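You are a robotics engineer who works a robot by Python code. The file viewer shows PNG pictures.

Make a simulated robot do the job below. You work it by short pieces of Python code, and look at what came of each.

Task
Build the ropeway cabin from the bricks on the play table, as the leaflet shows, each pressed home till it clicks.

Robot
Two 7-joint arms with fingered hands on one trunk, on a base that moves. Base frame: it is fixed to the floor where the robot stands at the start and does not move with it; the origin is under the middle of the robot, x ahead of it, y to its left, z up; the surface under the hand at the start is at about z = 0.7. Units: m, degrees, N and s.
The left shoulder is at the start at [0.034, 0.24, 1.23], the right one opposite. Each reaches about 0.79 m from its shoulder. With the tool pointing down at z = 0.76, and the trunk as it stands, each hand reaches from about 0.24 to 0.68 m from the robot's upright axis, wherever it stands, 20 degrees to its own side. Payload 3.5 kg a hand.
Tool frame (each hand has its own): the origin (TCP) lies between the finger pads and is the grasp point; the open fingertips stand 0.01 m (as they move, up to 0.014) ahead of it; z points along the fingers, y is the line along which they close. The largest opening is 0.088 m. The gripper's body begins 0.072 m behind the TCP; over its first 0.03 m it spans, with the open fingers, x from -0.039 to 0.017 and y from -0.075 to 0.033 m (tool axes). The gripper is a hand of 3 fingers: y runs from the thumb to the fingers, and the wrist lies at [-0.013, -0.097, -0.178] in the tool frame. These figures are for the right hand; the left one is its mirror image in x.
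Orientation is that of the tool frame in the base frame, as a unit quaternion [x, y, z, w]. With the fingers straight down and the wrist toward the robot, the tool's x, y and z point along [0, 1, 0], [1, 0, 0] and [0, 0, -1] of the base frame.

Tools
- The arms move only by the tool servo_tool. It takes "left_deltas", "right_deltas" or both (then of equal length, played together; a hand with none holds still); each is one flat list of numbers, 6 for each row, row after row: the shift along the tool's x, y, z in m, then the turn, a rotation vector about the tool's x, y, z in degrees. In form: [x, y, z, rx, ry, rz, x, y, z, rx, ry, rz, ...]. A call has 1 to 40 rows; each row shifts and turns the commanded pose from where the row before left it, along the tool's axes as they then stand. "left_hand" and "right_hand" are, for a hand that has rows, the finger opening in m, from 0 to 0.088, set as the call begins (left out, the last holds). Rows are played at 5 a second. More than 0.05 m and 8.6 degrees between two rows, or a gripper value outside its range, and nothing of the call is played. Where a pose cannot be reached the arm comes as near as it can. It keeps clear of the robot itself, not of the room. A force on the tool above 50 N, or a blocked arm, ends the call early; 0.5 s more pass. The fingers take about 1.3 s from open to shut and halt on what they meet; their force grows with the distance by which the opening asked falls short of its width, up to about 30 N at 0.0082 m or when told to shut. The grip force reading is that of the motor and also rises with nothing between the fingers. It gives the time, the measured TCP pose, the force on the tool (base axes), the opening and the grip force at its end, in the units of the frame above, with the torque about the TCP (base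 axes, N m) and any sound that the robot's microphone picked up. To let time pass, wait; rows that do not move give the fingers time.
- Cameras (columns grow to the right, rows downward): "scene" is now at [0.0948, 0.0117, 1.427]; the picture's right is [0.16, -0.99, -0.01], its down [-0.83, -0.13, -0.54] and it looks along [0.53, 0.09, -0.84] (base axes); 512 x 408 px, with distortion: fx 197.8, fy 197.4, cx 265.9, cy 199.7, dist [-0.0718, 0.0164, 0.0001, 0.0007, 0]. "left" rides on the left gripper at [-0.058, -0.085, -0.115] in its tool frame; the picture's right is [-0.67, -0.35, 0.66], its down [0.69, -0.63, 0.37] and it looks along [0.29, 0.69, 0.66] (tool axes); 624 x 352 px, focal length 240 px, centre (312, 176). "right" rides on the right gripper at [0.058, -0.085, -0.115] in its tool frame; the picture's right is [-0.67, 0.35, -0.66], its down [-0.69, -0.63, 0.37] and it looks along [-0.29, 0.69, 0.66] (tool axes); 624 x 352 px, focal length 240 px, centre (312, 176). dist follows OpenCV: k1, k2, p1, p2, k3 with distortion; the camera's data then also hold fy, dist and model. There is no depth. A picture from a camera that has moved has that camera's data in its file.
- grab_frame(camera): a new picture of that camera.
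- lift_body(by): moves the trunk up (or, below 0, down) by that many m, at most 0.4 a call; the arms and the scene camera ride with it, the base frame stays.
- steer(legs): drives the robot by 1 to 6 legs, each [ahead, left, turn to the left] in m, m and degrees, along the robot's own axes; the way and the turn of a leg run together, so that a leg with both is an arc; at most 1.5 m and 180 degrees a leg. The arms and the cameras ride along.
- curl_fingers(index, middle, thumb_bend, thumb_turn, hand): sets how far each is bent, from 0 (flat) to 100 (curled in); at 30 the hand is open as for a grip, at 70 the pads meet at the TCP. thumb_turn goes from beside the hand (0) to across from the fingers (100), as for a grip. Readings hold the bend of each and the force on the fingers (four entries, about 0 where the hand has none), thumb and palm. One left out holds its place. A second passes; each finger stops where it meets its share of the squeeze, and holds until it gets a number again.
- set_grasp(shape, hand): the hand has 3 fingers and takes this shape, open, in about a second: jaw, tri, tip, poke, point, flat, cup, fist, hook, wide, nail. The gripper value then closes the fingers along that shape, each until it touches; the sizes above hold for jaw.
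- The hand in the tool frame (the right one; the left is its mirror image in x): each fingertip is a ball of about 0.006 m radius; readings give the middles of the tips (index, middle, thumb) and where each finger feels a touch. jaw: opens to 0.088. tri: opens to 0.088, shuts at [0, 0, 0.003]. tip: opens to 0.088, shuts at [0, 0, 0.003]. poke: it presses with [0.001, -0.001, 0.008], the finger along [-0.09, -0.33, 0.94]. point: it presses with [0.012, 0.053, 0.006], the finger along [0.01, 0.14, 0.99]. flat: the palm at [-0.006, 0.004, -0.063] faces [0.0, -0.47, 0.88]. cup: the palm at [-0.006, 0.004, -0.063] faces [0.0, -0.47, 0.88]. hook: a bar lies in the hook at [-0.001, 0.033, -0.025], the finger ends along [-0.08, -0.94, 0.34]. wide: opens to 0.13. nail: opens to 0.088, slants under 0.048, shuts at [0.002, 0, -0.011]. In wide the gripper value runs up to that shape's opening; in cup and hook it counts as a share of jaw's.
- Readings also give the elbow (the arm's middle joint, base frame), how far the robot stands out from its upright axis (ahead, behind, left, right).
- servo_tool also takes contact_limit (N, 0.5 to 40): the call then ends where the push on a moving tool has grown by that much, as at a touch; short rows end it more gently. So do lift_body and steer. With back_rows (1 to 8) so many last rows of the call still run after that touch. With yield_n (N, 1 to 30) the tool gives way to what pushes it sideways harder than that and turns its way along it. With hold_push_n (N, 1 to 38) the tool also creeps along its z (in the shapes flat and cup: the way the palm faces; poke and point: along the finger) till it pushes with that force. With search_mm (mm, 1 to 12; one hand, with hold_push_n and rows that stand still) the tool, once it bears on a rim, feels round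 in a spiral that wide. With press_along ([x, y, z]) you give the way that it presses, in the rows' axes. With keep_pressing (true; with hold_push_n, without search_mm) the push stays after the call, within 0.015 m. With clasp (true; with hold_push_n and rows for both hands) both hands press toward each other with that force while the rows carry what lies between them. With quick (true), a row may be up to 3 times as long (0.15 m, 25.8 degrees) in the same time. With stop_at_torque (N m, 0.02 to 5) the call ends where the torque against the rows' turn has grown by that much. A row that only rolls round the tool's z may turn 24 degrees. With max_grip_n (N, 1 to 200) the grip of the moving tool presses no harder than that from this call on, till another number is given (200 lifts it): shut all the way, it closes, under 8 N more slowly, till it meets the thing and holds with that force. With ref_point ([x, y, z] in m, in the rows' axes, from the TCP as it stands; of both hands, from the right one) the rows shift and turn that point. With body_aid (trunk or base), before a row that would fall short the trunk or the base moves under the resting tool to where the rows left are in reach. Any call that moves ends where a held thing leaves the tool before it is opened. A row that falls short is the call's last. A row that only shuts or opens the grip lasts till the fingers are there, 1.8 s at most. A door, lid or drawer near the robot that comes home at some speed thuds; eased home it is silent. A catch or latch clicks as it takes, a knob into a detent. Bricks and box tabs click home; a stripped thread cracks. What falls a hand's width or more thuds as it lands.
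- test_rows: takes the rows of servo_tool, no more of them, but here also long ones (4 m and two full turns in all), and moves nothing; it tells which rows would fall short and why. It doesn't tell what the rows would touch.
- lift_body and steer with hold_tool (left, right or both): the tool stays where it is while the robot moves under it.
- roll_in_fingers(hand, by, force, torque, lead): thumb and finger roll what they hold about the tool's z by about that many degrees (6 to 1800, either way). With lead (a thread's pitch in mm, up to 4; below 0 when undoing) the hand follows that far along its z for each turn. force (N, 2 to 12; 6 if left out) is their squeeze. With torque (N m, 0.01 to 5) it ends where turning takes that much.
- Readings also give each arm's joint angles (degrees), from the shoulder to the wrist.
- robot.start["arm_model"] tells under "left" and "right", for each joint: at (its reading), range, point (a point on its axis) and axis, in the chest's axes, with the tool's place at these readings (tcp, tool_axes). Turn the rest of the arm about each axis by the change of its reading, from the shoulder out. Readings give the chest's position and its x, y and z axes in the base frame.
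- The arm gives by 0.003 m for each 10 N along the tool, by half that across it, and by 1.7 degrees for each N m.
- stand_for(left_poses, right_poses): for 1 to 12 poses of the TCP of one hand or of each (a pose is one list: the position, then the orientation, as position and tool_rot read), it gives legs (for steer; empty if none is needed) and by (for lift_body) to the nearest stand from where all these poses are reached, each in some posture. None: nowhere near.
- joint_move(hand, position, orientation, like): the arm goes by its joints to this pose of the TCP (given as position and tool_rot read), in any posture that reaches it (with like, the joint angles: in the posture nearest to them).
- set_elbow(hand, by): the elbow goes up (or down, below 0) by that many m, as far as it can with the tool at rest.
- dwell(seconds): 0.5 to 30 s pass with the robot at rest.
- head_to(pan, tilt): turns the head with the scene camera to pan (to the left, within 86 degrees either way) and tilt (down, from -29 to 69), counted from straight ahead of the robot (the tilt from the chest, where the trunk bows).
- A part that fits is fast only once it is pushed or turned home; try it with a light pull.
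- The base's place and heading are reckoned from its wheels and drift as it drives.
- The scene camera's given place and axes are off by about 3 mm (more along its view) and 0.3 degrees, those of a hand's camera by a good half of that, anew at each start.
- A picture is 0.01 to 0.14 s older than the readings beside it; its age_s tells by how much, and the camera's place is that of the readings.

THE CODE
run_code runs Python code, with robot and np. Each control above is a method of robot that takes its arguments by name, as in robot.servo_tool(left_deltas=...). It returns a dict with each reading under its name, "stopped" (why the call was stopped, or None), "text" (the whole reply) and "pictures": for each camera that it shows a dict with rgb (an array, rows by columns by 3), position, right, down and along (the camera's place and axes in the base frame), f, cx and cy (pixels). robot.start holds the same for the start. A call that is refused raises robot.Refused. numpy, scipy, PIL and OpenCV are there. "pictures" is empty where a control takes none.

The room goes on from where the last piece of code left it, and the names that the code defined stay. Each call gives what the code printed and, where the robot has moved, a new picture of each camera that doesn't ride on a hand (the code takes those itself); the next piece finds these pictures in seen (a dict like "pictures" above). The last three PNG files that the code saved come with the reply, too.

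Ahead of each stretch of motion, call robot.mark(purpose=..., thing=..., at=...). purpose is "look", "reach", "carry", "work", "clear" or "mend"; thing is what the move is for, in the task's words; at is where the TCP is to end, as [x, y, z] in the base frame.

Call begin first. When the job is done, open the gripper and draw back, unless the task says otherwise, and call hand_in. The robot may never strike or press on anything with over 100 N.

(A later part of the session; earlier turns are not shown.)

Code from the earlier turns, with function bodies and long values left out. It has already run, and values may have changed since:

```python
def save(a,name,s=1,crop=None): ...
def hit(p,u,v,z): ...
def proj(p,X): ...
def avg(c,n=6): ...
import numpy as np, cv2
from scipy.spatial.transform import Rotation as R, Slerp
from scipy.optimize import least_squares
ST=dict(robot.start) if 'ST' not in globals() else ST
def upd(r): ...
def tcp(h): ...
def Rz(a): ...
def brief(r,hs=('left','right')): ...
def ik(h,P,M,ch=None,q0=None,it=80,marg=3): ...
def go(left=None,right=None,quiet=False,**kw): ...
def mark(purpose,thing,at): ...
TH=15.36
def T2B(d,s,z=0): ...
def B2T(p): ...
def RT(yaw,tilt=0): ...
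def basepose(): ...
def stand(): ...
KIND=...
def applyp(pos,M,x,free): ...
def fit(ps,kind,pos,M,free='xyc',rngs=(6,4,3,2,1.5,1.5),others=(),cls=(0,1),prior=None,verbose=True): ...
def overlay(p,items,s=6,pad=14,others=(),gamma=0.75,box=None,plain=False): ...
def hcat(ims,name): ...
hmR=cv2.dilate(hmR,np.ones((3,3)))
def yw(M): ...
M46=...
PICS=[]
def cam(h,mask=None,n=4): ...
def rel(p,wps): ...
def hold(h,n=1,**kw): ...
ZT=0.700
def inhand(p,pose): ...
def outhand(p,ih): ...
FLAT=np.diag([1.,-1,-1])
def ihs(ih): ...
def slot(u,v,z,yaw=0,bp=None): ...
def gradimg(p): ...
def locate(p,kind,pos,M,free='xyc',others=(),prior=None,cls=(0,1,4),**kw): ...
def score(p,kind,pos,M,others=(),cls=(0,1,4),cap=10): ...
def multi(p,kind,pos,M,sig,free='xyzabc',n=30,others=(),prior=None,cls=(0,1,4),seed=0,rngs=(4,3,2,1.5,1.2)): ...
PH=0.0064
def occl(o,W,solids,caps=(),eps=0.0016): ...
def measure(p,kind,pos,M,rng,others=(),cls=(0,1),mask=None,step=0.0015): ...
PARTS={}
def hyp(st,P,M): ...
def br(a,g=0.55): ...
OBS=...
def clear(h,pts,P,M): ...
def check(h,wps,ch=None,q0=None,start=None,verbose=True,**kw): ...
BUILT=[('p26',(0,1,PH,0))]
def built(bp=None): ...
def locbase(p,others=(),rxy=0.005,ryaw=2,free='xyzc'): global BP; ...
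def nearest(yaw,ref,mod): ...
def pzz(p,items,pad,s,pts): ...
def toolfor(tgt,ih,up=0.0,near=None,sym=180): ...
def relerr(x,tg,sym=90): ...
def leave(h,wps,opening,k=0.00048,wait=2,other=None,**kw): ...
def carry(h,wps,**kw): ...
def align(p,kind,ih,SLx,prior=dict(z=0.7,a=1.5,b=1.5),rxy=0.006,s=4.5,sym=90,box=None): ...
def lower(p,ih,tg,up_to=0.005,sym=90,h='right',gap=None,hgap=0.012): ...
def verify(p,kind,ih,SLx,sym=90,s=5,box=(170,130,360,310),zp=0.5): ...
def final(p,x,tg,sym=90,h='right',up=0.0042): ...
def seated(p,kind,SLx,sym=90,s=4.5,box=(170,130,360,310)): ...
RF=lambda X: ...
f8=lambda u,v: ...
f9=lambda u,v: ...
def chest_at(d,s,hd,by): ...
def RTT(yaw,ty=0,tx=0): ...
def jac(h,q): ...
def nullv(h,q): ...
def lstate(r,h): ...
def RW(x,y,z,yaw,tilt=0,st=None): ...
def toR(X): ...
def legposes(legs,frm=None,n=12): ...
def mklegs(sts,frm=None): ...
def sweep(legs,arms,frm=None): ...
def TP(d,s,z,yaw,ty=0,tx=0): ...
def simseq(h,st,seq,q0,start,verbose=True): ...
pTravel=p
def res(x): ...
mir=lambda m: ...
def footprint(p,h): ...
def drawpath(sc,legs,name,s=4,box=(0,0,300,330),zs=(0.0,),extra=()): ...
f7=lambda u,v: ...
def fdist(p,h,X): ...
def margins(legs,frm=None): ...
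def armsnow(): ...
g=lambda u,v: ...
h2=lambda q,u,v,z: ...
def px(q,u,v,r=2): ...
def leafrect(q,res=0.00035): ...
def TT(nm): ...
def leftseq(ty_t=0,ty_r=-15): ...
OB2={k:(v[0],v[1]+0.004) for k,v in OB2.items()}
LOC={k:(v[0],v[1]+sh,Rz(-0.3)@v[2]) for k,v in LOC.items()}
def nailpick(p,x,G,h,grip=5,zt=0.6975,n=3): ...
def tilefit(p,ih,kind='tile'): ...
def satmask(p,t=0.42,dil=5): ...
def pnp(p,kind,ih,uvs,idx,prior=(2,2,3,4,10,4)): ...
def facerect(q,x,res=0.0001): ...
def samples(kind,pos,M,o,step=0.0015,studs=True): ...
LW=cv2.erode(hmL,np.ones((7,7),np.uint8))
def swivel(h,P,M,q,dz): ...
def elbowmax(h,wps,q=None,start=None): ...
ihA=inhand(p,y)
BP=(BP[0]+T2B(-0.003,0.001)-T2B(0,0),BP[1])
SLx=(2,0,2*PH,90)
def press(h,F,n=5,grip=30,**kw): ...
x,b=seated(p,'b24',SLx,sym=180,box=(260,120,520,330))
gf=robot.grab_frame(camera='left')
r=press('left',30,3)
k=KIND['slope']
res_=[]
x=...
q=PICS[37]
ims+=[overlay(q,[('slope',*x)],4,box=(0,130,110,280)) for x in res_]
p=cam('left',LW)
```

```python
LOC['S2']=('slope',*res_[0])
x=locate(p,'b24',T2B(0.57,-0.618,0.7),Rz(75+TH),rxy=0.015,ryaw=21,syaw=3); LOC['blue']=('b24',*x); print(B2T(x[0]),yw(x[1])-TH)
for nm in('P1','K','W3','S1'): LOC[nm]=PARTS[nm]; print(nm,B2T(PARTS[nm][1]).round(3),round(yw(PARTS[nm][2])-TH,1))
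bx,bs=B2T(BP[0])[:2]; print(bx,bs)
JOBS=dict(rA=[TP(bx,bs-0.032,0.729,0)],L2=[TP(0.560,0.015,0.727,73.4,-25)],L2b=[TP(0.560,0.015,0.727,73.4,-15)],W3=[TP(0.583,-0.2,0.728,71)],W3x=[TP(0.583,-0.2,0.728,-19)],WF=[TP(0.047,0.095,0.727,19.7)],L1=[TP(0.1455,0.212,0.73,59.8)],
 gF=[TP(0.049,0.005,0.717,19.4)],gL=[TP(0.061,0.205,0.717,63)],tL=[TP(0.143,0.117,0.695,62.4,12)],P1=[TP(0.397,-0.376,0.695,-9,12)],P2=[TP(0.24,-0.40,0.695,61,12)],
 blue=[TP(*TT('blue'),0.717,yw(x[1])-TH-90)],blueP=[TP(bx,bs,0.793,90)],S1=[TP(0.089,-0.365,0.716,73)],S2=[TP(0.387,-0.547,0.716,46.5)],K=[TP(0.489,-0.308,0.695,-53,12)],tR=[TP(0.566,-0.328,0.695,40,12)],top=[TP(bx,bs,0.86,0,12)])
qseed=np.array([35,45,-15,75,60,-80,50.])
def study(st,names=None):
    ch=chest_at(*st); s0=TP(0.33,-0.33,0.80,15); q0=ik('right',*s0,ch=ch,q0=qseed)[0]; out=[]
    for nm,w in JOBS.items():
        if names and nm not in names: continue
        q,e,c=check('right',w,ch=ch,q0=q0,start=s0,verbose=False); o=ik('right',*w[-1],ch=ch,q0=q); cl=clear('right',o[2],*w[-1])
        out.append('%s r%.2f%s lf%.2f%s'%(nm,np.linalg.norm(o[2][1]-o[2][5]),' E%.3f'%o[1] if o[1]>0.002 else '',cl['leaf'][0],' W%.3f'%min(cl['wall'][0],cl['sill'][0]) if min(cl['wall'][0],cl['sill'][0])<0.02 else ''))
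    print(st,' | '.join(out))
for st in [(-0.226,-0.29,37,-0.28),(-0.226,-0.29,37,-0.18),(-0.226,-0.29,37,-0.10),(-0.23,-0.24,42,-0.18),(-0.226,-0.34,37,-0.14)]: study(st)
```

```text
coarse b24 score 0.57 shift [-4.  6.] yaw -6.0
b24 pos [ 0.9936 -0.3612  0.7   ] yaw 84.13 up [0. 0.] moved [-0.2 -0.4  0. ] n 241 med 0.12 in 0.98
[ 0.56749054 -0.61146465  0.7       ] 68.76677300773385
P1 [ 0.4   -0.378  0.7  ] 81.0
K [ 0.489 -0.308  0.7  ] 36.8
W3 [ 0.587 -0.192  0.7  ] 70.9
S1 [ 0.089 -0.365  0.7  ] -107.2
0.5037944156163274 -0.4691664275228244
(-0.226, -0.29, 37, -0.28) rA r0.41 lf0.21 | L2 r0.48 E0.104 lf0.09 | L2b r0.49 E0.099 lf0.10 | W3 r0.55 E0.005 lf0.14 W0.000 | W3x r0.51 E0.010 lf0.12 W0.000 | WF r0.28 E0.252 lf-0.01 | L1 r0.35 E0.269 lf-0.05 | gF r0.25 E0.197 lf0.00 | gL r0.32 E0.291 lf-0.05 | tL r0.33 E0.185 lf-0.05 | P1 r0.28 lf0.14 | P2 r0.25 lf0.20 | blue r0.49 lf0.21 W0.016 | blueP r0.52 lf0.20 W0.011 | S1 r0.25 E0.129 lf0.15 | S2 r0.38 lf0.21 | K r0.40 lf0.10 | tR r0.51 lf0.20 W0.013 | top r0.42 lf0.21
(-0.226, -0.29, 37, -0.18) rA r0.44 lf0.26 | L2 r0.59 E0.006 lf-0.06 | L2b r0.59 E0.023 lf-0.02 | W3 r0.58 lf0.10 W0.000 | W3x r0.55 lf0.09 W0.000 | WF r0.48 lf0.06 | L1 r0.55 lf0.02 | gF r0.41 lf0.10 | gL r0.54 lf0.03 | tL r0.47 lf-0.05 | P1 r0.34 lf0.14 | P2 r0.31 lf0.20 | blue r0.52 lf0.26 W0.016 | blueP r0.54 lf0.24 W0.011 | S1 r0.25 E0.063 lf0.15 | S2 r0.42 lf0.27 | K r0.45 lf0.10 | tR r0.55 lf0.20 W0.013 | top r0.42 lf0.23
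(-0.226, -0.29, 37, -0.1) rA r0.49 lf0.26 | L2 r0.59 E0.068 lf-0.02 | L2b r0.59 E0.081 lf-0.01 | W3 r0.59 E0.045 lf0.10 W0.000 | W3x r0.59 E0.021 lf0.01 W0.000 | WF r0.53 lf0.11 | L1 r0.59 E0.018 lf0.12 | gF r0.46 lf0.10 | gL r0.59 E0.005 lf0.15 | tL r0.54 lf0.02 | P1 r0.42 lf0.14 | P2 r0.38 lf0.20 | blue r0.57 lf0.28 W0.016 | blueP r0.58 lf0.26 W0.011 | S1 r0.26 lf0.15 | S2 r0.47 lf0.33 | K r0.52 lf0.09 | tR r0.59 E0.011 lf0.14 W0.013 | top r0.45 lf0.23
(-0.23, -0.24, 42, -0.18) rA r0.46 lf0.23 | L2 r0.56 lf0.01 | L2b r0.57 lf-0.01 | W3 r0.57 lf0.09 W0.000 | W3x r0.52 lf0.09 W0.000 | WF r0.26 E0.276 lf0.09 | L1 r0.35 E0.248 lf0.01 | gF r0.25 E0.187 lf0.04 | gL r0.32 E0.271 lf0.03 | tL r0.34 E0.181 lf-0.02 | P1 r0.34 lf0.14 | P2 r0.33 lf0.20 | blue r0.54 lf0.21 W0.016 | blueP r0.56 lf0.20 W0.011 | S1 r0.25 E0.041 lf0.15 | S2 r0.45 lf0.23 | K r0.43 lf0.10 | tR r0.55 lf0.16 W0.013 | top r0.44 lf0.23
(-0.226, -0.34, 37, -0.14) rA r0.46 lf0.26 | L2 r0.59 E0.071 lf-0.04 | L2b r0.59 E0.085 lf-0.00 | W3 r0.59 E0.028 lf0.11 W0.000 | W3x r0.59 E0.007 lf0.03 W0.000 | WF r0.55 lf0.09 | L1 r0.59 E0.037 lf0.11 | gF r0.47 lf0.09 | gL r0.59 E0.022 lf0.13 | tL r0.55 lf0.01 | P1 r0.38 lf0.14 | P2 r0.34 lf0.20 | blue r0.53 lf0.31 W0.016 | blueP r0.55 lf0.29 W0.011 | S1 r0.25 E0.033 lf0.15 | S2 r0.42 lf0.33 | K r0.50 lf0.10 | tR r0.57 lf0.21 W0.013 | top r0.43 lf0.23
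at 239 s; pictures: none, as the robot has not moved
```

```python
def seqL2(ty):
    return [('rA',[TP(bx,bs-0.032,0.729,0)]),
            ('L2',[TP(bx,bs-0.032,0.78,5),TP(0.52,-0.30,0.785,45,ty/2),TP(0.535,-0.10,0.78,70,ty),TP(0.560,0.015,0.765,73.4,ty),TP(0.560,0.015,0.727,73.4,ty)]),
            ('put',[TP(0.560,0.015,0.775,73.4,ty),TP(0.535,-0.10,0.79,70,ty),TP(0.52,-0.30,0.80,45,ty),TP(bx+0.024,bs,0.79,0,ty),TP(bx+0.024,bs,0.76,0,ty)]),
            ('W3',[TP(bx+0.024,bs,0.81,0,ty),TP(0.54,-0.3,0.79,50,-12),TP(0.587,-0.192,0.765,71,-12),TP(0.587,-0.192,0.73,71,-12)]),
            ('put',[TP(0.587,-0.192,0.78,71,-12),TP(bx-0.024,bs,0.80,90,-12),TP(bx-0.024,bs,0.76,90,-12)])]
for st,ty in [((-0.226,-0.29,37,-0.28),-25),((-0.226,-0.29,37,-0.28),-12),((-0.226,-0.29,37,-0.23),-15),((-0.235,-0.26,45,-0.22),-15),((-0.235,-0.28,45,-0.18),-20)]:
    print('---',st,ty); ch=chest_at(*st); s0=TP(bx-0.02,bs-0.03,0.80,0); q0=ik('right',*s0,ch=ch,q0=qseed)[0]
    _=simseq('right',st,seqL2(ty),q0,s0)
```

```text
--- (-0.226, -0.29, 37, -0.28) -25
rA     e 0.000 {'leaf': (0.204, 'up'), 'sill': (0.113, 'wr'), 'wall': (0.078, 'palm')} [ -5.  69.  48. 106.  83. -92.  63.] el [ 0.17 -0.66  0.83] reach 0.40
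L2     e 0.000 {'leaf': (0.063, 'fore'), 'sill': (0.074, 'fore'), 'wall': (0.059, 'palm')} [ 91.  44. -36.  61.  67. -74.   5.] el [ 0.33 -0.3   0.84] reach 0.53
put    e 0.000 {'leaf': (0.062, 'up'), 'sill': (0.067, 'fore'), 'wall': (0.054, 'palm')} [ 31. 127. -30. 107.  86. -66.  82.] el [ 0.23 -0.56  1.06] reach 0.40
W3     e 0.000 {'leaf': (0.155, 'up'), 'sill': (0.034, 'fore'), 'wall': (0.019, 'wr')} [ 69.  71. -23.  75.  99. -76.  -5.] el [ 0.33 -0.47  0.85] reach 0.50
put    e 0.000 {'leaf': (0.154, 'up'), 'sill': (0.016, 'fore'), 'wall': (0.019, 'wr')} [ -3.  76.  50.  88. 137. -99. -37.] el [ 0.19 -0.65  0.85] reach 0.46
--- (-0.226, -0.29, 37, -0.28) -12
rA     e 0.000 {'leaf': (0.204, 'up'), 'sill': (0.113, 'wr'), 'wall': (0.078, 'palm')} [ -5.  69.  48. 106.  83. -92.  63.] el [ 0.17 -0.66  0.83] reach 0.40
L2     e 0.000 {'leaf': (0.05, 'up'), 'sill': (0.041, 'fore'), 'wall': (0.045, 'wr')} [ 94.  42. -33.  49.  81. -76.  -2.] el [ 0.33 -0.29  0.85] reach 0.56
put    e 0.000 {'leaf': (0.049, 'up'), 'sill': (0.033, 'fore'), 'wall': (0.045, 'wr')} [ -1.  85.  38. 104.  84. -98.  73.] el [ 0.22 -0.63  0.89] reach 0.41
W3     e 0.000 {'leaf': (0.154, 'up'), 'sill': (0.033, 'fore'), 'wall': (0.019, 'wr')} [ 69.  70. -21.  74.  98. -78.  -5.] el [ 0.33 -0.47  0.85] reach 0.50
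put    e 0.000 {'leaf': (0.153, 'up'), 'sill': (0.016, 'fore'), 'wall': (0.019, 'wr')} [  -1.   75.   50.   89.  136. -101.  -36.] el [ 0.19 -0.65  0.85] reach 0.46
--- (-0.226, -0.29, 37, -0.23) -15
rA     e 0.000 {'leaf': (0.23, 'cam'), 'sill': (0.113, 'wr'), 'wall': (0.078, 'palm')} [ -3.  67.  32. 102.  73. -82.  61.] el [ 0.16 -0.66  0.87] reach 0.42
L2     e 0.000 {'leaf': (0.01, 'up'), 'sill': (0.048, 'fore'), 'wall': (0.05, 'palm')} [ 89.  32. -29.  33.  71. -64. -16.] el [ 0.29 -0.26  0.9 ] reach 0.58
put    e 0.000 {'leaf': (0.01, 'up'), 'sill': (0.04, 'fore'), 'wall': (0.05, 'palm')} [  7.  87.  12. 100.  74. -88.  76.] el [ 0.22 -0.63  0.95] reach 0.42
W3     e 0.000 {'leaf': (0.153, 'up'), 'sill': (0.034, 'fore'), 'wall': (0.019, 'wr')} [ 62.  58. -17.  65.  89. -75. -14.] el [ 0.3  -0.45  0.87] reach 0.53
put    e 0.000 {'leaf': (0.153, 'up'), 'sill': (0.016, 'fore'), 'wall': (0.019, 'wr')} [  1.  73.  35.  85. 130. -92. -45.] el [ 0.18 -0.65  0.89] reach 0.47
--- (-0.235, -0.26, 45, -0.22) -15
rA     e 0.000 {'leaf': (0.203, 'up'), 'sill': (0.113, 'wr'), 'wall': (0.078, 'palm')} [-19.  61.  46.  96.  75. -74.  49.] el [ 0.14 -0.61  0.89] reach 0.44
L2     e 0.000 {'leaf': (0.018, 'up'), 'sill': (0.048, 'fore'), 'wall': (0.05, 'palm')} [ 71.  49. -25.  54.  76. -67.  -9.] el [ 0.3  -0.28  0.89] reach 0.55
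put    e 0.000 {'leaf': (0.018, 'up'), 'sill': (0.04, 'fore'), 'wall': (0.05, 'palm')} [-21.  79.  37.  97.  71. -80.  65.] el [ 0.19 -0.59  0.95] reach 0.43
W3     e 0.000 {'leaf': (0.125, 'up'), 'sill': (0.033, 'fore'), 'wall': (0.019, 'wr')} [ 44.  72. -13.  68. 101. -65. -20.] el [ 0.3  -0.44  0.9 ] reach 0.52
put    e 0.000 {'leaf': (0.125, 'up'), 'sill': (0.016, 'fore'), 'wall': (0.019, 'wr')} [-19.  70.  47.  77. 137. -91. -57.] el [ 0.17 -0.6   0.92] reach 0.50
--- (-0.235, -0.28, 45, -0.18) -20
rA     e 0.000 {'leaf': (0.23, 'cam'), 'sill': (0.113, 'wr'), 'wall': (0.078, 'palm')} [-16.  62.  32.  93.  67. -68.  53.] el [ 0.14 -0.63  0.92] reach 0.45
L2     e 0.000 {'leaf': (-0.013, 'up'), 'sill': (0.061, 'fore'), 'wall': (0.054, 'palm')} [ 73.  37. -26.  35.  66. -54. -20.] el [ 0.27 -0.26  0.93] reach 0.58
put    e 0.000 {'leaf': (-0.011, 'up'), 'sill': (0.053, 'fore'), 'wall': (0.054, 'palm')} [ -6.  79.  14.  94.  63. -83.  72.] el [ 0.21 -0.6   0.98] reach 0.44
W3     e 0.000 {'leaf': (0.126, 'up'), 'sill': (0.034, 'fore'), 'wall': (0.019, 'wr')} [ 47.  59. -11.  56.  91. -65. -26.] el [ 0.28 -0.42  0.91] reach 0.54
put    e 0.000 {'leaf': (0.127, 'up'), 'sill': (0.016, 'fore'), 'wall': (0.019, 'wr')} [-12.  68.  35.  75. 130. -86. -59.] el [ 0.17 -0.62  0.94] reach 0.50
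at 239 s; pictures: none, as the robot has not moved
```

```python
SR=(-0.226,-0.29,37)
P,M=tcp('left')
TL_=RW(0.39,0.17,0.85,-5,0)
wL=[(P+[0,0,0.05],M),(P+[0,0,0.085]+T2B(-0.10,-0.03)-T2B(0,0),RTT(-8,-6)),TL_]
SLa=(-2,0,2*PH,90); Pg,Mg=toolfor(slot(*SLa),ihA,0.06,RT(0)); Pg=Pg+T2B(-0.02,-0.015)-T2B(0,0)
wRr=[hyp(SR,Pg,Mg)]; print(toR(wRr[0][0]))
check('left',wL); print(elbowmax('left',wL)); qq,_,_=check('right',wRr)
mark('clear','red 2x4 brick',TL_[0])
r=leave('left',wL,0.076,other=wRr,vmax=0.04,amax=0.011); brief(r,['right']); print(toR(ST['left_elbow']).round(3),toR(ST['right_elbow']).round(3),ST['right_joint angles'])
legs=mklegs([SR]); print(np.round(legs,3).tolist()); margins(legs); sweep(legs,armsnow()); print([np.r_[B2T(p_),h_-TH].round(2).tolist() for p_,h_ in legposes(legs,n=4)])
```

```text
[ 0.43122704 -0.60663853  0.7879621 ]
check left ikerr 0.0003 {'leaf': (0.082, 'fore'), 'table': (0.075, 'up'), 'sill': (0.126, 'wr'), 'wall': (0.08, 'palm')} q [  15.   17.  -15.  139.   54. -130.   70.] elbow [ 0.    -0.357  0.837]
(array([ 0.121, -0.335,  0.908]), array([ 0.   , -0.357,  0.837]), array([  15.,   17.,  -15.,  139.,   54., -130.,   70.]))
check right ikerr 0.0003 {'leaf': (0.719, 'cam'), 'table': (0.236, 'cam'), 'sill': (0.483, 'palm'), 'wall': (0.535, 'palm')} q [  1.  78.  -8.  89.  63. -55.  67.] elbow [-0.331 -1.14   1.052]
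t 243.0 stopped None {'right_touch': [[0.0044, 0.0313, 0.003], [-0.0085, 0.0319, 0.0036], [-0.0006, -0.0325, 0.0025]], "left joints allow a turn about the tool's z of": [320.0, -40.0], "right joints allow a turn about the tool's z of": [90.0, -20.0], 'stops so far': 1}
  left [ 0.6414 -0.4274  0.8533] yaw -9.6 z [-0.015 -0.004 -1.   ] F [0.3, 0.3, 0.4] M [0.0, 0.02, -0.02] op 0.0764 g 0.0 ff [0.0, 0.0, 0.1, 0.0, 0.0, 0.1]
   err mm [1.8 2.9 3.3] n 15 [15.5, 17.5, -14.5, 140.4, 57.1, -133.9, 73.1]
t 243.0 stopped None {'right_touch': [[0.0044, 0.0313, 0.003], [-0.0085, 0.0319, 0.0036], [-0.0006, -0.0325, 0.0025]], "left joints allow a turn about the tool's z of": [320.0, -40.0], "right joints allow a turn about the tool's z of": [90.0, -20.0], 'stops so far': 1}
  right [ 0.6206 -1.2077  0.7881] yaw -40.5 z [-0.007 -0.003 -1.   ] F [0.4, -0.3, -0.2] M [0.01, 0.03, 0.04] op 0.0566 g 16.1 ff [9.8, 5.6, 0.0, 0.0, 15.2, 0.1]
[0.123 0.318 0.838] [ 0.072 -0.537  1.052] [-0.3, 78.1, -6.6, 89.9, 62.6, -55.2, 66.9]
[[0.04, 0.332, 56.96]]
seat (0.768, [-0.23, -0.29, 37.0])
cleg (0.806, [-0.23, -0.29, 37.0])
tleg (0.487, [-0.23, -0.29, 37.0])
tleg2 (0.445, [-0.23, -0.29, 37.0])
tleg3 (0.506, [-0.23, -0.29, 37.0])
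str1 (0.566, [-0.23, -0.29, 37.0])
str2 (0.665, [-0.22, -0.31, 33.2])
tlegR (0.05, [-0.2, -0.56, -10.47])
tlegR2 (0.074, [-0.2, -0.58, -14.26])
('left', 'leaf') (-0.013, 'palm', (-0.18, -0.45, 8.52))
('left', 'table') (0.076, 'up', (-0.21, -0.59, -15.21))
('left', 'sill') (0.31, 'palm', (-0.2, -0.56, -10.47))
('left', 'wall') (0.361, 'palm', (-0.2, -0.56, -10.47))
('right', 'leaf') (0.243, 'cam', (-0.23, -0.29, 37.0))
('right', 'table') (0.153, 'wr', (-0.19, -0.39, 18.01))
('right', 'sill') (0.116, 'wr', (-0.23, -0.29, 37.0))
('right', 'wall') (0.097, 'palm', (-0.23, -0.29, 37.0))
[[-0.19, -0.53, -5.72], [-0.18, -0.45, 8.52], [-0.19, -0.37, 22.76], [-0.23, -0.29, 37.0]]
at 243 s; pictures: scene
```

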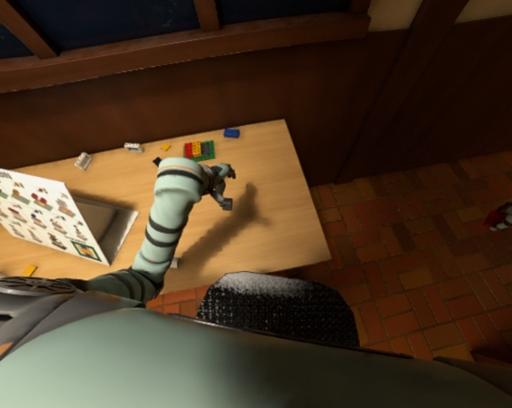

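```python
arms=armsnow()
for mid in [(-0.30,-0.45,15),(-0.30,-0.47,30),(-0.29,-0.50,37),(-0.32,-0.42,20)]:
    legs=mklegs([mid,SR]); p0,h0=basepose(); w=9
    for pp,hh in legposes(legs):
        Q=Rz(hh-h0); T_=lambda X:(np.array(X)-np.r_[p0,0])@Q.T+np.r_[pp,0]
        pts,P_,M_=arms['left']; w=min(w,clear('left',T_(pts),T_(P_),Q@M_)['leaf'][0])
    print(mid,np.round(legs,3).tolist(),w,min(fdist(p_,h_,X) for X in OB2.values() for p_,h_ in legposes(legs,n=30)).round(3))
```

```text
(-0.3, -0.45, 15) [[-0.091, 0.16, 34.96], [0.137, 0.112, 22.0]] 0.079 0.075
(-0.3, -0.47, 30) [[-0.073, 0.153, 49.96], [0.161, 0.109, 7.0]] 0.082 0.068
(-0.29, -0.5, 37) [[-0.058, 0.126, 56.96], [0.177, 0.129, 0.0]] 0.087 0.061
(-0.32, -0.42, 20) [[-0.105, 0.195, 39.96], [0.145, 0.07, 17.0]] 0.074 0.075
at 243 s; pictures: none, as the robot has not moved
```

```python
legs=mklegs([(-0.30,-0.45,15),SR])
mark('carry','red 2x4 brick',Pg)
r=upd(robot.steer(legs=legs)); print(r['stopped'],r['time_s'],r.get('heard')); print(stand()); brief(r,['right'])
p=cam('right',hmR); save(br(p['rgb'],0.8),'r.png',2)
x,b,ihA=align(p,'b24',ihA,SLa,rxy=0.014,sym=180)
```

```text
stopped in leg 2: the robot was blocked (the scanner: something stands in the base's way); the commanded pose is now the measured one 250.7 None
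[-0.228 -0.311 33.94 ]
t 250.7 stopped stopped in leg 2: the robot was blocked (the scanner: something stands in the base's way); the commanded pose is now the measured one {'right_touch': [[0.0055, 0.0324, 0.0032], [-0.0082, 0.0316, 0.0044], [-0.0002, -0.0318, 0.0028]], 'stops so far': 2, 'stopped in leg 2': "the robot was blocked (the scanner: something stands in the base's way); the commanded pose is now the measured one"}
  right [ 0.8873 -0.3436  0.7874] yaw 13.6 z [-0.001 -0.012 -1.   ] F [0.7, 0.2, -0.8] M [-0.01, -0.01, -0.01] op 0.0567 g 15.9 ff [9.3, 5.4, 0.1, 0.0, 14.7, 0.1]
Traceback (most recent call last):
  File "code171", line 5, in <module>
    x,b,ihA=align(p,'b24',ihA,SLa,rxy=0.014,sym=180)
            ~~~~~^^^^^^^^^^^^^^^^^^^^^^^^^^^^^^^^^^^
  File "code86", line 13, in align
    x=multi(p,kind,*outhand(p,ih),dict(x=1,y=1,c=1.5),n=5,prior=prior,rngs=(3,2,1.5,1.2)); ih2=inhand(p,x); print(ihs(ih2))
  File "code44", line 15, in multi
    x=fit(p,kind,*x,free=free,rngs=rngs,others=others,cls=cls,prior=prior,verbose=False)
TypeError: unsupported operand type(s) for -: 'tuple' and 'float'
at 251 s; pictures: scene, r.png
```

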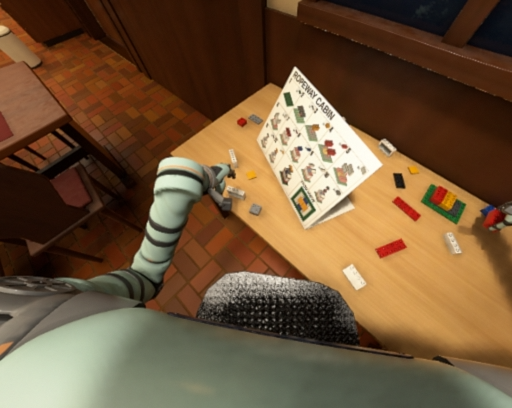

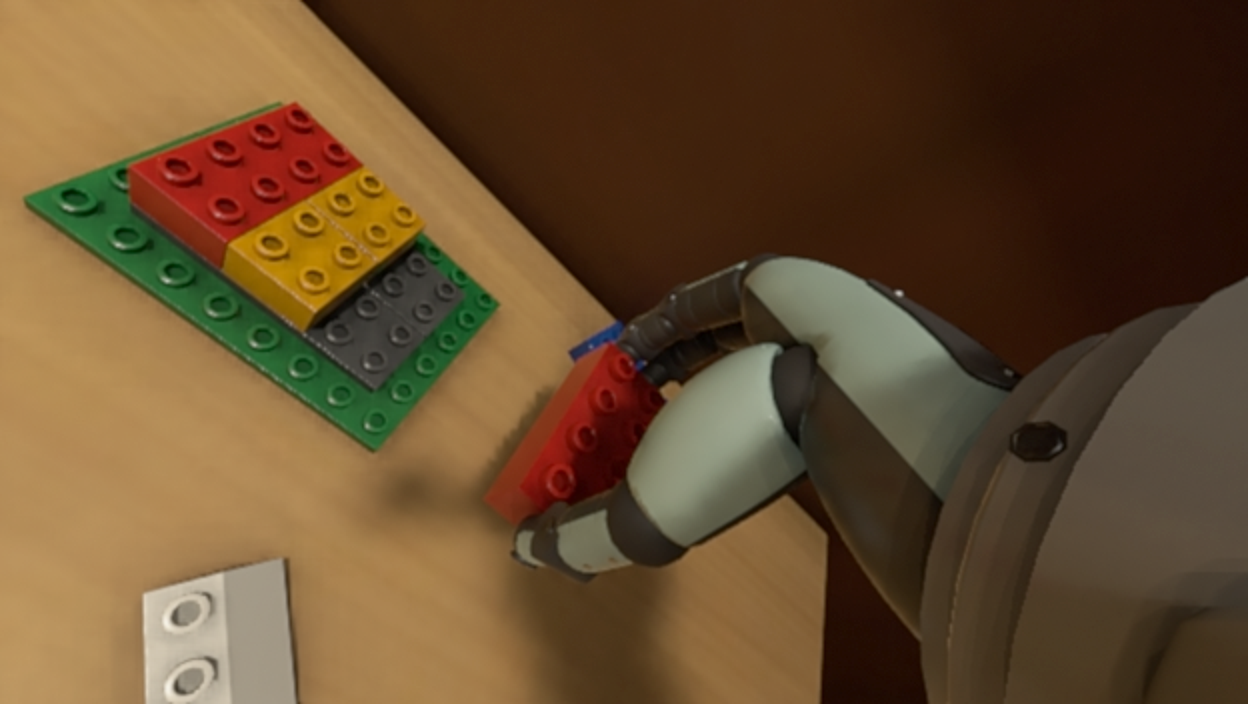

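```python
SRt=SR; SR=0.0047
print(r['text'][-900:])
x,b,ihA=align(p,'b24',ihA,SLa,rxy=0.014,sym=180); print(B2T(b[0]))
y=locate(p,*LOC['S2'],rxy=0.012,ryaw=4); print(B2T(y[0]),B2T(LOC['S2'][1]),yw(y[1])-TH); LOC['S2']=('slope',*y)
print('table',[h2(p,*uv,0.7) for uv in [(302,2),(600,305),(828,535),(821,702)]])
sc8=avg('scene'); print([B2T(hit(sc8,*uv,0.7)).round(3) for uv in [(171.5,151.5),(306.5,225)]])
```

```text
-0.01]
right_opening: 0.0567
right_gripper_force: 15.9
right_shape: jaw
right_bend: [44.0, 43.0, 45.0, 99.0]
right_finger forces: [9.3, 5.4, 0.1, 0.0, 14.7, 0.1]
right_fingertips: [[0.0051, 0.0351, 0.0034], [-0.0087, 0.0344, 0.0042], [0.0002, -0.0352, 0.003]]
right_touch: [[0.0055, 0.0324, 0.0032], [-0.0082, 0.0316, 0.0044], [-0.0002, -0.0318, 0.0028]]
right_joint angles: [-0.2, 78.0, -6.7, 90.0, 62.4, -55.2, 67.0]
right_elbow: [0.5995, -0.5741, 1.053]
trunk travel left (down, up): [-0.206, 0.248]
robot x, y, heading: [0.1465, -0.2818, 49.3]
stands out: [0.483, 0.246, 0.382, 0.653]
chest position: [0.1597, -0.2667, 1.1294]
chest axes: [[0.6411, 0.7496, -0.1646], [-0.7598, 0.6501, 0.0013], [0.108, 0.1242, 0.9864]]
head pan, tilt: [9.0, 54.0]
stops so far: 2
stopped in leg 2: the robot was blocked (the scanner: something stands in the base's way); the commanded pose is now the measured one
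b24 scores [0.593, 0.593, 0.593, 0.593, 0.593]
b24 pos [ 0.8882 -0.3442  0.7738] yaw 12.88 up [-0.01  -0.028] moved [0.  0.1 0. ] n 203 med 0.15 in 0.99
inhand [-0.1  0.2 15. ] rot [-1.1  1.9  0.7]
coarse base score 0.67 shift [-2.  8.] yaw 1.0
base pos [ 0.8926 -0.2327  0.7008] yaw 105.86 up [0. 0.] moved [0.1 0.1 0.8] n 546 med 0.15 in 0.98
off (u,-v,z) mm [34.74 74.01 60.28] rot [-1.43  0.95 -2.97]
[ 0.50409168 -0.46083235  0.70075008]
coarse slope score 0.40 shift [-10.   8.] yaw 0.0
slope pos [ 0.7922 -0.3393  0.7   ] yaw 62.15 up [0. 0.] moved [-0.1 -0.1  0. ] n 131 med 0.07 in 1.00
[ 0.37899286 -0.53702121  0.7       ] [ 0.38665596 -0.54730496  0.7       ] 46.78617235227033
table [array([ 0.6154, -0.3525,  0.7   ]), array([ 0.6146, -0.5725,  0.7   ]), array([ 0.6153, -0.8455,  0.7   ]), array([ 0.495 , -0.8464,  0.7   ])]
0.7949442146650327
[array([0.   , 0.441, 0.7  ]), array([ 0.12 , -0.159,  0.7  ])]
at 251 s; pictures: a.png
```

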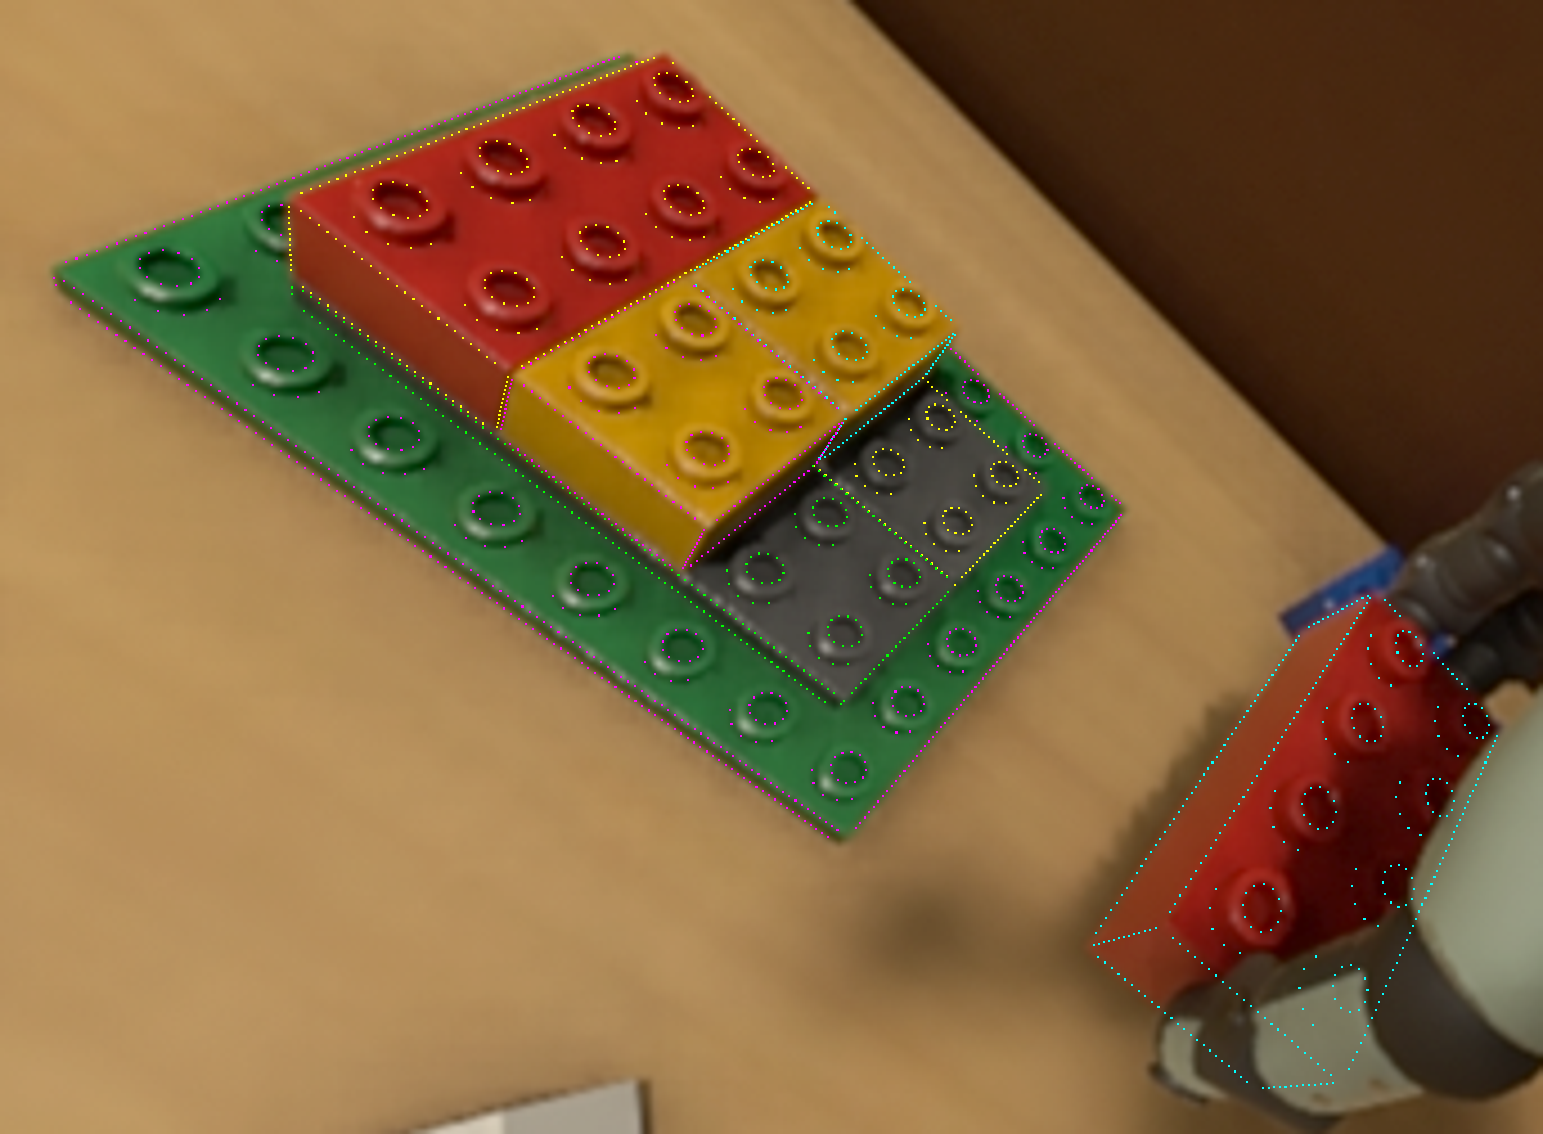

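```python
OBS0=OBS.copy(); OBS=OBS0+(T2B(-0.004,0.008)-T2B(0,0))
tg=slot(*SLa,bp=b); Pg,Mg=toolfor(tg,ihA,0.009,p['M'],180); gapv=b[1]@np.array([-0.003,0,0])
wps=rel(p,[(Pg+2.5*gapv+[0,0,0.028],Mg),(Pg+gapv,Mg)])
mark('carry','red 2x4 brick',Pg-[0,0,0.009])
r=carry('right',wps,vmax=0.025,amax=0.008,blend=0.012)
p=cam('right',hmR)
x=multi(p,'b24',*outhand(p,ihA),dict(x=1,y=1,z=1,a=1.5,b=1.5),n=10,prior=dict(z=1.5,a=2,b=2),rngs=(3,2,1.5,1.2)); ihA=inhand(p,x); print(ihs(ihA))
b=locbase(p,[('b24',*x)],rxy=0.005); print(relerr(x,slot(*SLa,bp=b),180))
save(overlay(p,[('b24',*x),('base',*b)]+built(b),4.5,box=(100,100,370,320)),'a.png')
```

```text
check right ikerr 0.0003 {'leaf': (0.259, 'cam'), 'table': (0.102, 'wr'), 'sill': (0.118, 'fore'), 'wall': (0.077, 'palm')} q [ 21.  64. -19.  76.  55. -60.  62.] elbow [ 0.171 -0.643  0.99 ]
t 252.4 stopped None {'right_touch': [[0.0053, 0.0326, 0.0024], [-0.0091, 0.0322, 0.0041], [0.0002, -0.0319, 0.0031]], "right joints allow a turn about the tool's z of": [100.0, -70.0], 'stops so far': 2}
  right [ 0.9017 -0.2645  0.7357] yaw 16.6 z [-0.013 -0.04  -0.999] F [0.9, 0.9, 0.8] M [0.03, 0.02, 0.01] op 0.0567 g 16.0 ff [9.4, 5.5, 0.0, 0.0, 14.8, 0.0]
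   err mm [ 0.3  1.  -0.2] deg [0.   0.19 0.05] q [20.0, 64.2, -18.5, 77.0, 55.3, -59.6, 62.0] n 7
b24 scores [0.637, 0.637, 0.637, 0.629, 0.629, 0.573]
b24 pos [ 0.9017 -0.2668  0.7222] yaw 15.97 up [-0.017  0.11 ] moved [-0.1  0.1  0.4] n 201 med 0.06 in 0.99
inhand [-2.2 -0.5 13.7] rot [-0.4 -4.3  1. ]
coarse base score 0.61 shift [-1.  0.] yaw 1.0
base pos [ 0.8915 -0.2328  0.6992] yaw 106.25 up [0. 0.] moved [-0.1 -0.1 -0.8] n 341 med 0.11 in 0.99
off (u,-v,z) mm [-0.21  3.52 10.17] rot [ 6.31 -0.82 -0.23]
at 252 s; pictures: scene, a.png
```

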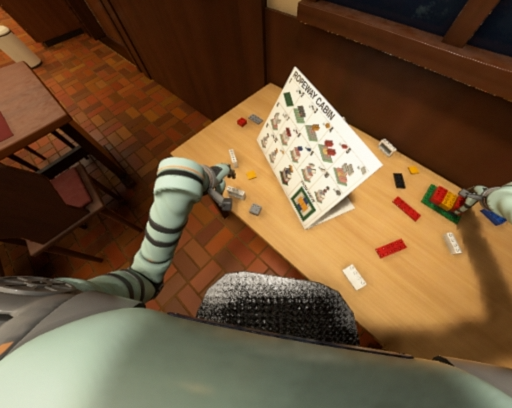

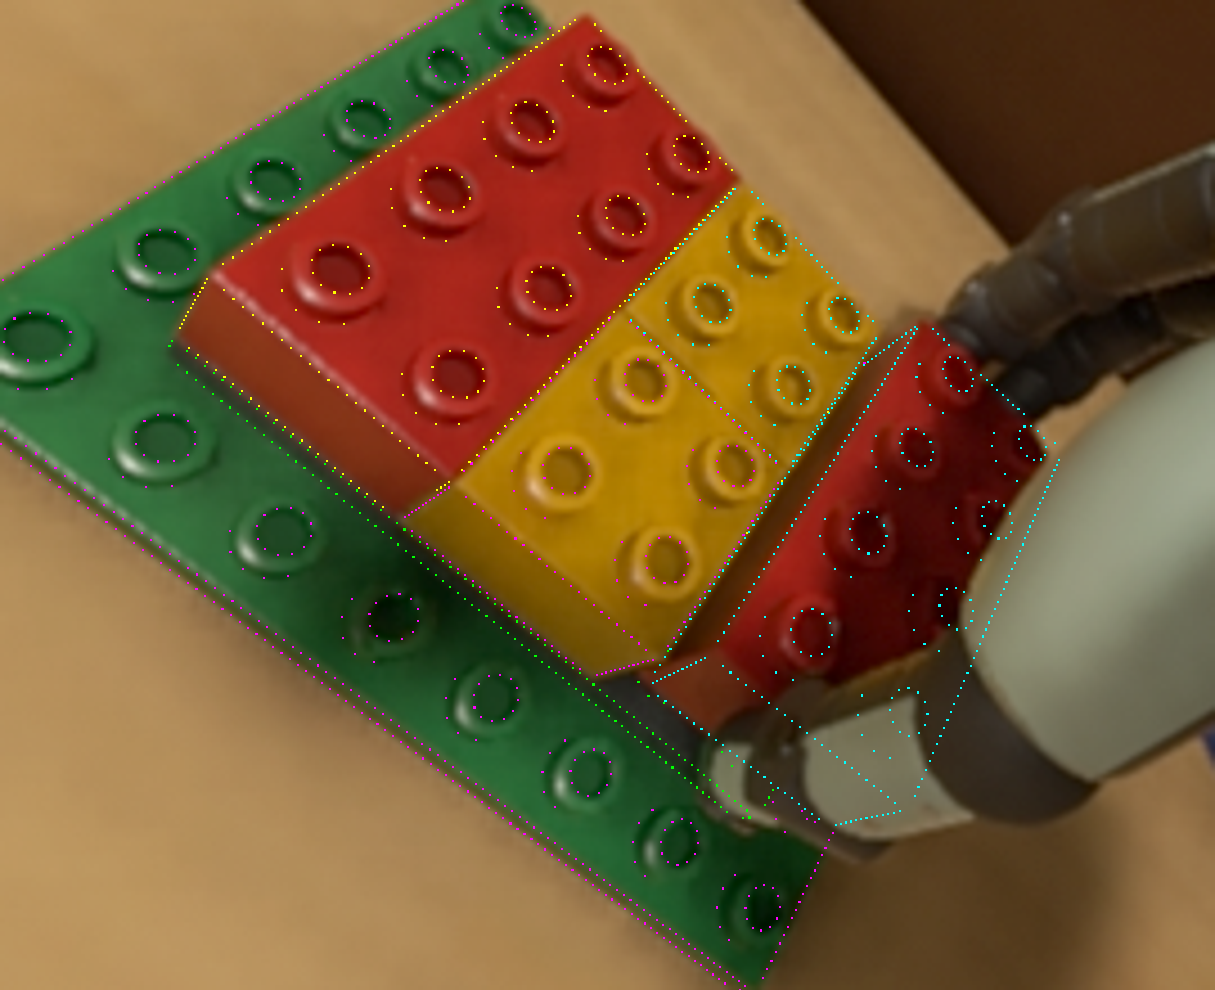

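```python
q232=[x_ for x_ in PICS if x_['h']=='right' and abs(x_['st']['time_s']-231.6)<0.3][0]
ih232=(np.array([-0.0012,0.0004,0.0152]),R.from_rotvec([-0.2,0.2,1.0],degrees=True).as_matrix()@min([FLAT@Rz(a) for a in (0,90,180,270)],key=lambda m:R.from_matrix(ihA[1]@m.T).magnitude()))
def gam(q,g_=0.55):
    z={k:v for k,v in q.items() if k not in('_f','_g')}; z['rgb']=br(q['rgb'],g_); return z
print([k for k in p.keys()])
pg=gam(p)
y=fit(pg,'b24',*outhand(p,ih232),free='xyzabc',rngs=(1.5,1.2,1.2),cls=(0,1,4),prior=dict(z=1,a=1.5,b=1.5),others=built(b)); print(ihs(inhand(p,y)),score(pg,'b24',*y,others=built(b)),score(pg,'b24',*x,others=built(b)))
bx_=(235,160,345,285)
hcat([overlay(p,[('b24',*y)],7,box=bx_,gamma=0.5),overlay(p,[('b24',*x)],7,box=bx_,gamma=0.5)],'a.png')
```

```text
['position', 'right', 'down', 'along', 'f', 'cx', 'cy', 'age_s', 'rgb', 'raw', 'tcp', 'M', 'h', 'mask', 'st', '_f', '_g', '_gid']
b24 pos [ 0.9011 -0.265   0.7212] yaw 15.69 up [0.012 0.025] moved [-1.1  0.6  0.6] n 161 med 0.10 in 0.99
inhand [-0.3 -0.5 14.6] rot [-0.2  0.8  1.2] 0.5895582180016373 0.5828248143729021
at 252 s; pictures: a.png
```

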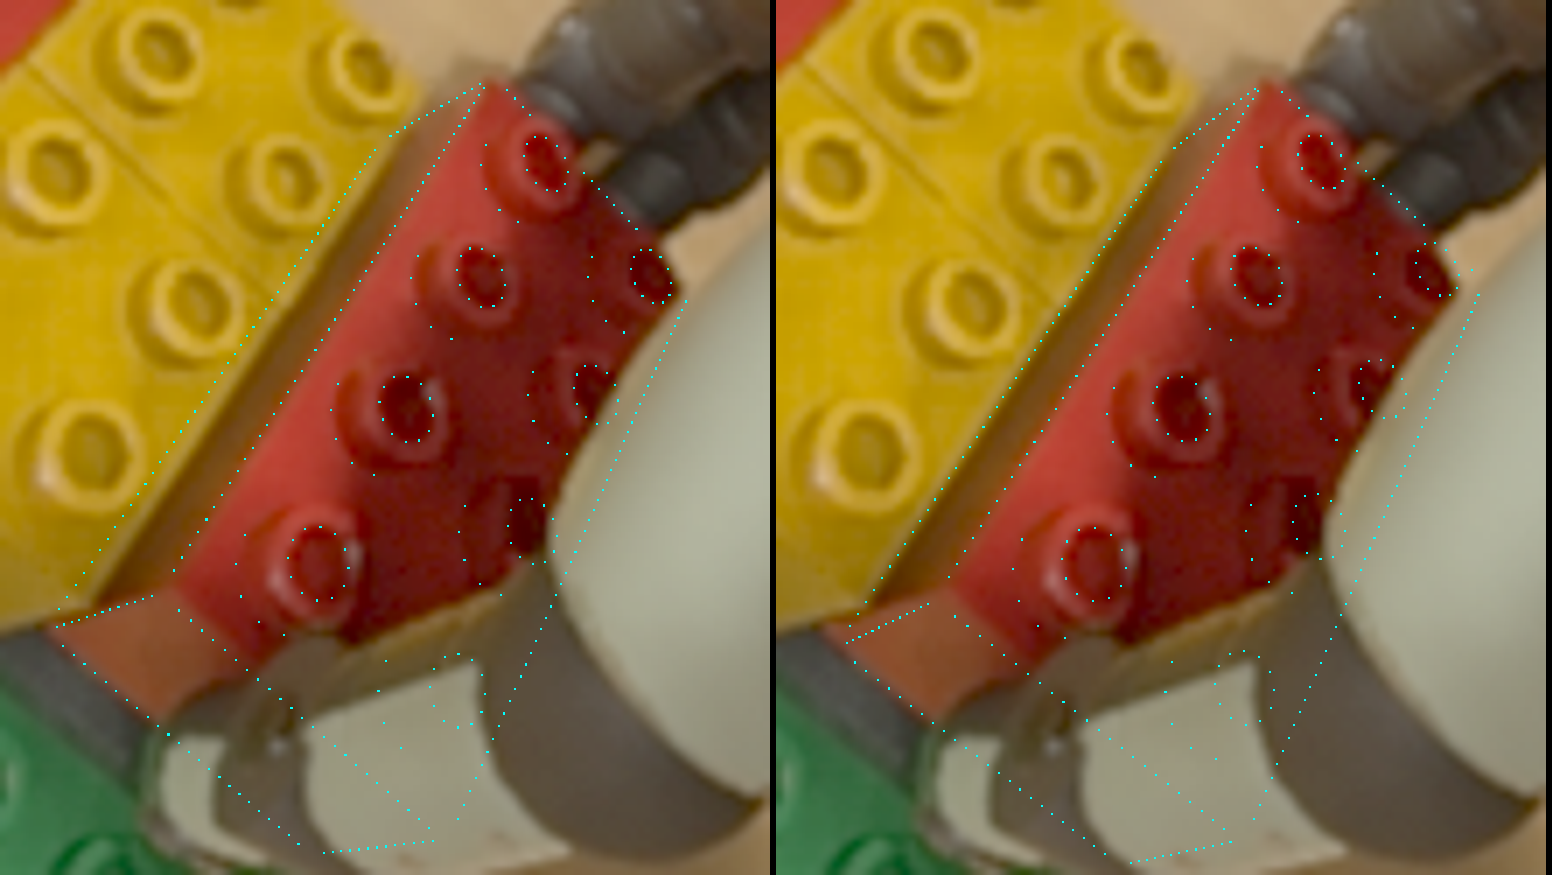

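```python
def heldpose(p,kind,ih,b=None,g_=0.6,sig=None,n=6,prior=dict(z=1,a=1.5,b=1.5),rngs=(2,1.5,1.2)):
    pg=gam(p,g_); ot=([('base',*b)]+built(b)) if b is not None else []
    x=multi(pg,kind,*outhand(p,ih),sig or dict(x=0.7,y=0.7,z=0.7),n=n,prior=prior,rngs=rngs,others=ot); print(ihs(inhand(p,x))); return x
def locbuild(p,held=(),rxy=0.004,ryaw=1,free='xyzc',g_=0.7):
    """fit the whole build (base plate and all built parts) as one rigid body"""
    global BP
    pg=gam(p,g_); held=list(held)
    b=BP
    if rxy: b=coarse_build(pg,b,held,rxy,ryaw)
    for rng in (2,1.5,1.2):
        obs=[]
        items=[('base',*b)]+built(b)
        for i,it in enumerate(items):
            o=measure_part(pg,it,rng,items[:i]+items[i+1:]+held)
            if o is not None: obs.append(o)
        W=np.vstack([o[0] for o in obs]); U=np.vstack([o[1] for o in obs]); N=np.vstack([o[2] for o in obs]); Wl=(W-b[0])@b[1]
        def f(v):
            bb=applyp(b[0],b[1],v,free); return ((proj(pg,Wl@bb[1].T+bb[0])-U)*N).sum(1)
        s=least_squares(f,np.zeros(len(free)),loss='cauchy',f_scale=0.4); b=applyp(b[0],b[1],s.x,free)
    print('build',B2T(b[0]).round(4),'yaw %.2f'%(yw(b[1])-TH),'n',len(W),'med %.2f'%np.median(np.abs(s.fun)))
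    BP=(b[0]*[1,1,0]+[0,0,ZT],Rz(yw(b[1]))); return b
m=measure(pg,'base',*b,2,others=built(b),cls=(0,1,4)); print(type(m),[np.shape(a) for a in m],[np.array(a)[:2] for a in m])
```

```text
<class 'tuple'> [(390, 3), (390, 2), (390, 2), (390,), (390,)] [array([[-0.06378423,  0.04563934,  0.00601453],
       [-0.06339902,  0.04784201,  0.00235   ]]), array([[269.13338956, 316.60354586],
       [263.93870023, 319.54843685]]), array([[ 0.90207903,  0.43157089],
       [-0.12884706,  0.99166448]]), array([1., 1.]), array([0, 0])]
at 252 s; pictures: none, as the robot has not moved
```

```python
def measure_part(pg,it,rng,others):
    try: P_,U_,N_,w_,C_=measure(pg,it[0],it[1],it[2],rng,others=others,cls=(0,1,4),mask=pg.get('mask'))
    except Exception as e: return None
    if len(P_)==0: return None
    return P_@it[2].T+it[1],U_,N_
def vis_samples(pg,items,held):
    o=np.array(pg['position']); Ws=[];Ts=[]
    for it in items:
        P_,T_,C_=samples(it[0],it[1],it[2],o,0.002); m=np.isin(C_,(0,1,4)); W_=P_[m]@it[2].T+it[1]; ok=~occl(o,W_,items+held)
        Ws.append(W_[ok]); Ts.append((T_[m]@it[2].T)[ok])
    return np.vstack(Ws),np.vstack(Ts)
def wscore(pg,W,T,cap=10):
    g_=gradimg(pg); uv=proj(pg,W); t=proj(pg,W+1e-4*T)-uv; t/=np.linalg.norm(t,axis=1)[:,None]+1e-12; nx,ny=-t[:,1],t[:,0]; u=uv.astype(np.float32)[None]
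    s=cv2.remap(g_,u[...,0],u[...,1],cv2.INTER_LINEAR)[0]
    gn=np.sqrt(np.maximum(s[:,0]*nx*nx+2*s[:,1]*nx*ny+s[:,2]*ny*ny,0)); gt=np.sqrt(np.maximum(s[:,0]*ny*ny-2*s[:,1]*nx*ny+s[:,2]*nx*nx,0))
    v=np.tanh(gn/cap)-0.7*np.tanh(gt/cap); ok=(uv[:,0]>1)&(uv[:,0]<622)&(uv[:,1]>1)&(uv[:,1]<350)
    if pg.get('mask') is not None: ok&=cv2.remap(pg['mask'],u[...,0],u[...,1],cv2.INTER_NEAREST)[0]==0
    return v[ok].sum()/max(ok.sum(),40)
def coarse_build(pg,b,held,rxy,ryaw):
    W,T=vis_samples(pg,[('base',*b)]+built(b),held); best=(-9,)
    for a in np.arange(-ryaw,ryaw+0.01,1.0):
        Q=Rz(a); W2_=(W-b[0])@Q.T+b[0]; T2_=T@Q.T
        for dx in np.arange(-rxy,rxy+1e-6,0.001):
            for dy in np.arange(-rxy,rxy+1e-6,0.001):
                s=wscore(pg,W2_+[dx,dy,0],T2_)
                if s>best[0]: best=(s,dx,dy,a)
    print('coarse build %.2f'%best[0],np.round(best[1:],4))
    return b[0]+[best[1],best[2],0],Rz(best[3])@b[1]
def uverr(x,tg,b,sym=180):
    Q=min([tg[1].T@x[1]@Rz(a) for a in range(0,360,sym)],key=lambda m:R.from_matrix(m).magnitude()); rv=b[1].T@tg[1]@R.from_matrix(Q).as_rotvec(degrees=True)
    return 'OFF u,v,z mm %s  rot about u,v,z %s'%((b[1].T@(x[0]-tg[0])*1000*[1,-1,1]).round(2),(rv*[1,-1,1]).round(2))
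def look(h,mask,kind,ih,SLx,sym=180,rxy=0.003,ryaw=1,s=4.5,box=None,**kw):
    p=cam(h,mask); b=locbuild(p,[(kind,*outhand(p,ih))],rxy,ryaw); x=heldpose(p,kind,ih,b,**kw); b=locbuild(p,[(kind,*x)],0,0)
    print(uverr(x,slot(*SLx,bp=b),b,sym))
    box=box or ((120,100,370,320) if h=='right' else (254,100,504,320))
    save(overlay(p,[(kind,*x),('base',*b)]+built(b),s,box=box,gamma=0.65),'a.png'); return p,x,b,inhand(p,x)
ihA=inhand(p,y); b=locbuild(p,[('b24',*y)]); print(uverr(y,slot(*SLa,bp=b),b))
Pg,Mg=toolfor(slot(*SLa,bp=b),ihA,0.0047,p['M'],180); Pg=Pg+b[1]@np.array([-0.0002,0,0])
r=go(right=rel(p,[(Pg,Mg)]),n=2)
p,x,b,ihA=look('right',hmR,'b24',ihA,SLa)
```

```text
coarse build 0.67 [0. 0. 0.]
build [ 0.5029 -0.4607  0.6993] yaw 90.87 n 971 med 0.26
OFF u,v,z mm [-1.54  0.26  9.01]  rot about u,v,z [ 1.05 -1.18 -0.53]
t 253.0 stopped None {'right_touch': [[0.0055, 0.0318, 0.0036], [-0.0094, 0.0317, 0.0038], [0.0001, -0.0319, 0.0032]], "right joints allow a turn about the tool's z of": [100.0, -80.0], 'stops so far': 2}
  right [ 0.9007 -0.2652  0.7313] yaw 17.4 z [ 0.003 -0.012 -1.   ] F [1.0, 0.7, 0.7] M [-0.02, -0.02, -0.03] op 0.0567 g 16.1 ff [9.3, 5.4, 0.0, 0.0, 14.9, 0.0]
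   err mm [-0.2 -1.6 -0.1] deg [ 0.19 -0.21  0.21] q [18.5, 64.0, -17.9, 77.5, 53.7, -56.5, 61.8] n 2
coarse build 0.67 [0. 0. 0.]
build [ 0.5022 -0.461   0.7013] yaw 90.68 n 961 med 0.29
b24 scores [0.583, 0.582, 0.582, 0.582, 0.581, 0.473]
b24 pos [ 0.8996 -0.2652  0.7186] yaw 16.16 up [ 0.008 -0.022] moved [-0.2  0.2  0.1] n 160 med 0.07 in 0.98
inhand [ 0.1 -0.5 14.8] rot [0.1 2.1 1.2]
build [ 0.5022 -0.461   0.7013] yaw 90.69 n 961 med 0.30
OFF u,v,z mm [-1.01 -0.32  4.49]  rot about u,v,z [0.08 1.36 0.12]
at 253 s; pictures: scene, a.png
```

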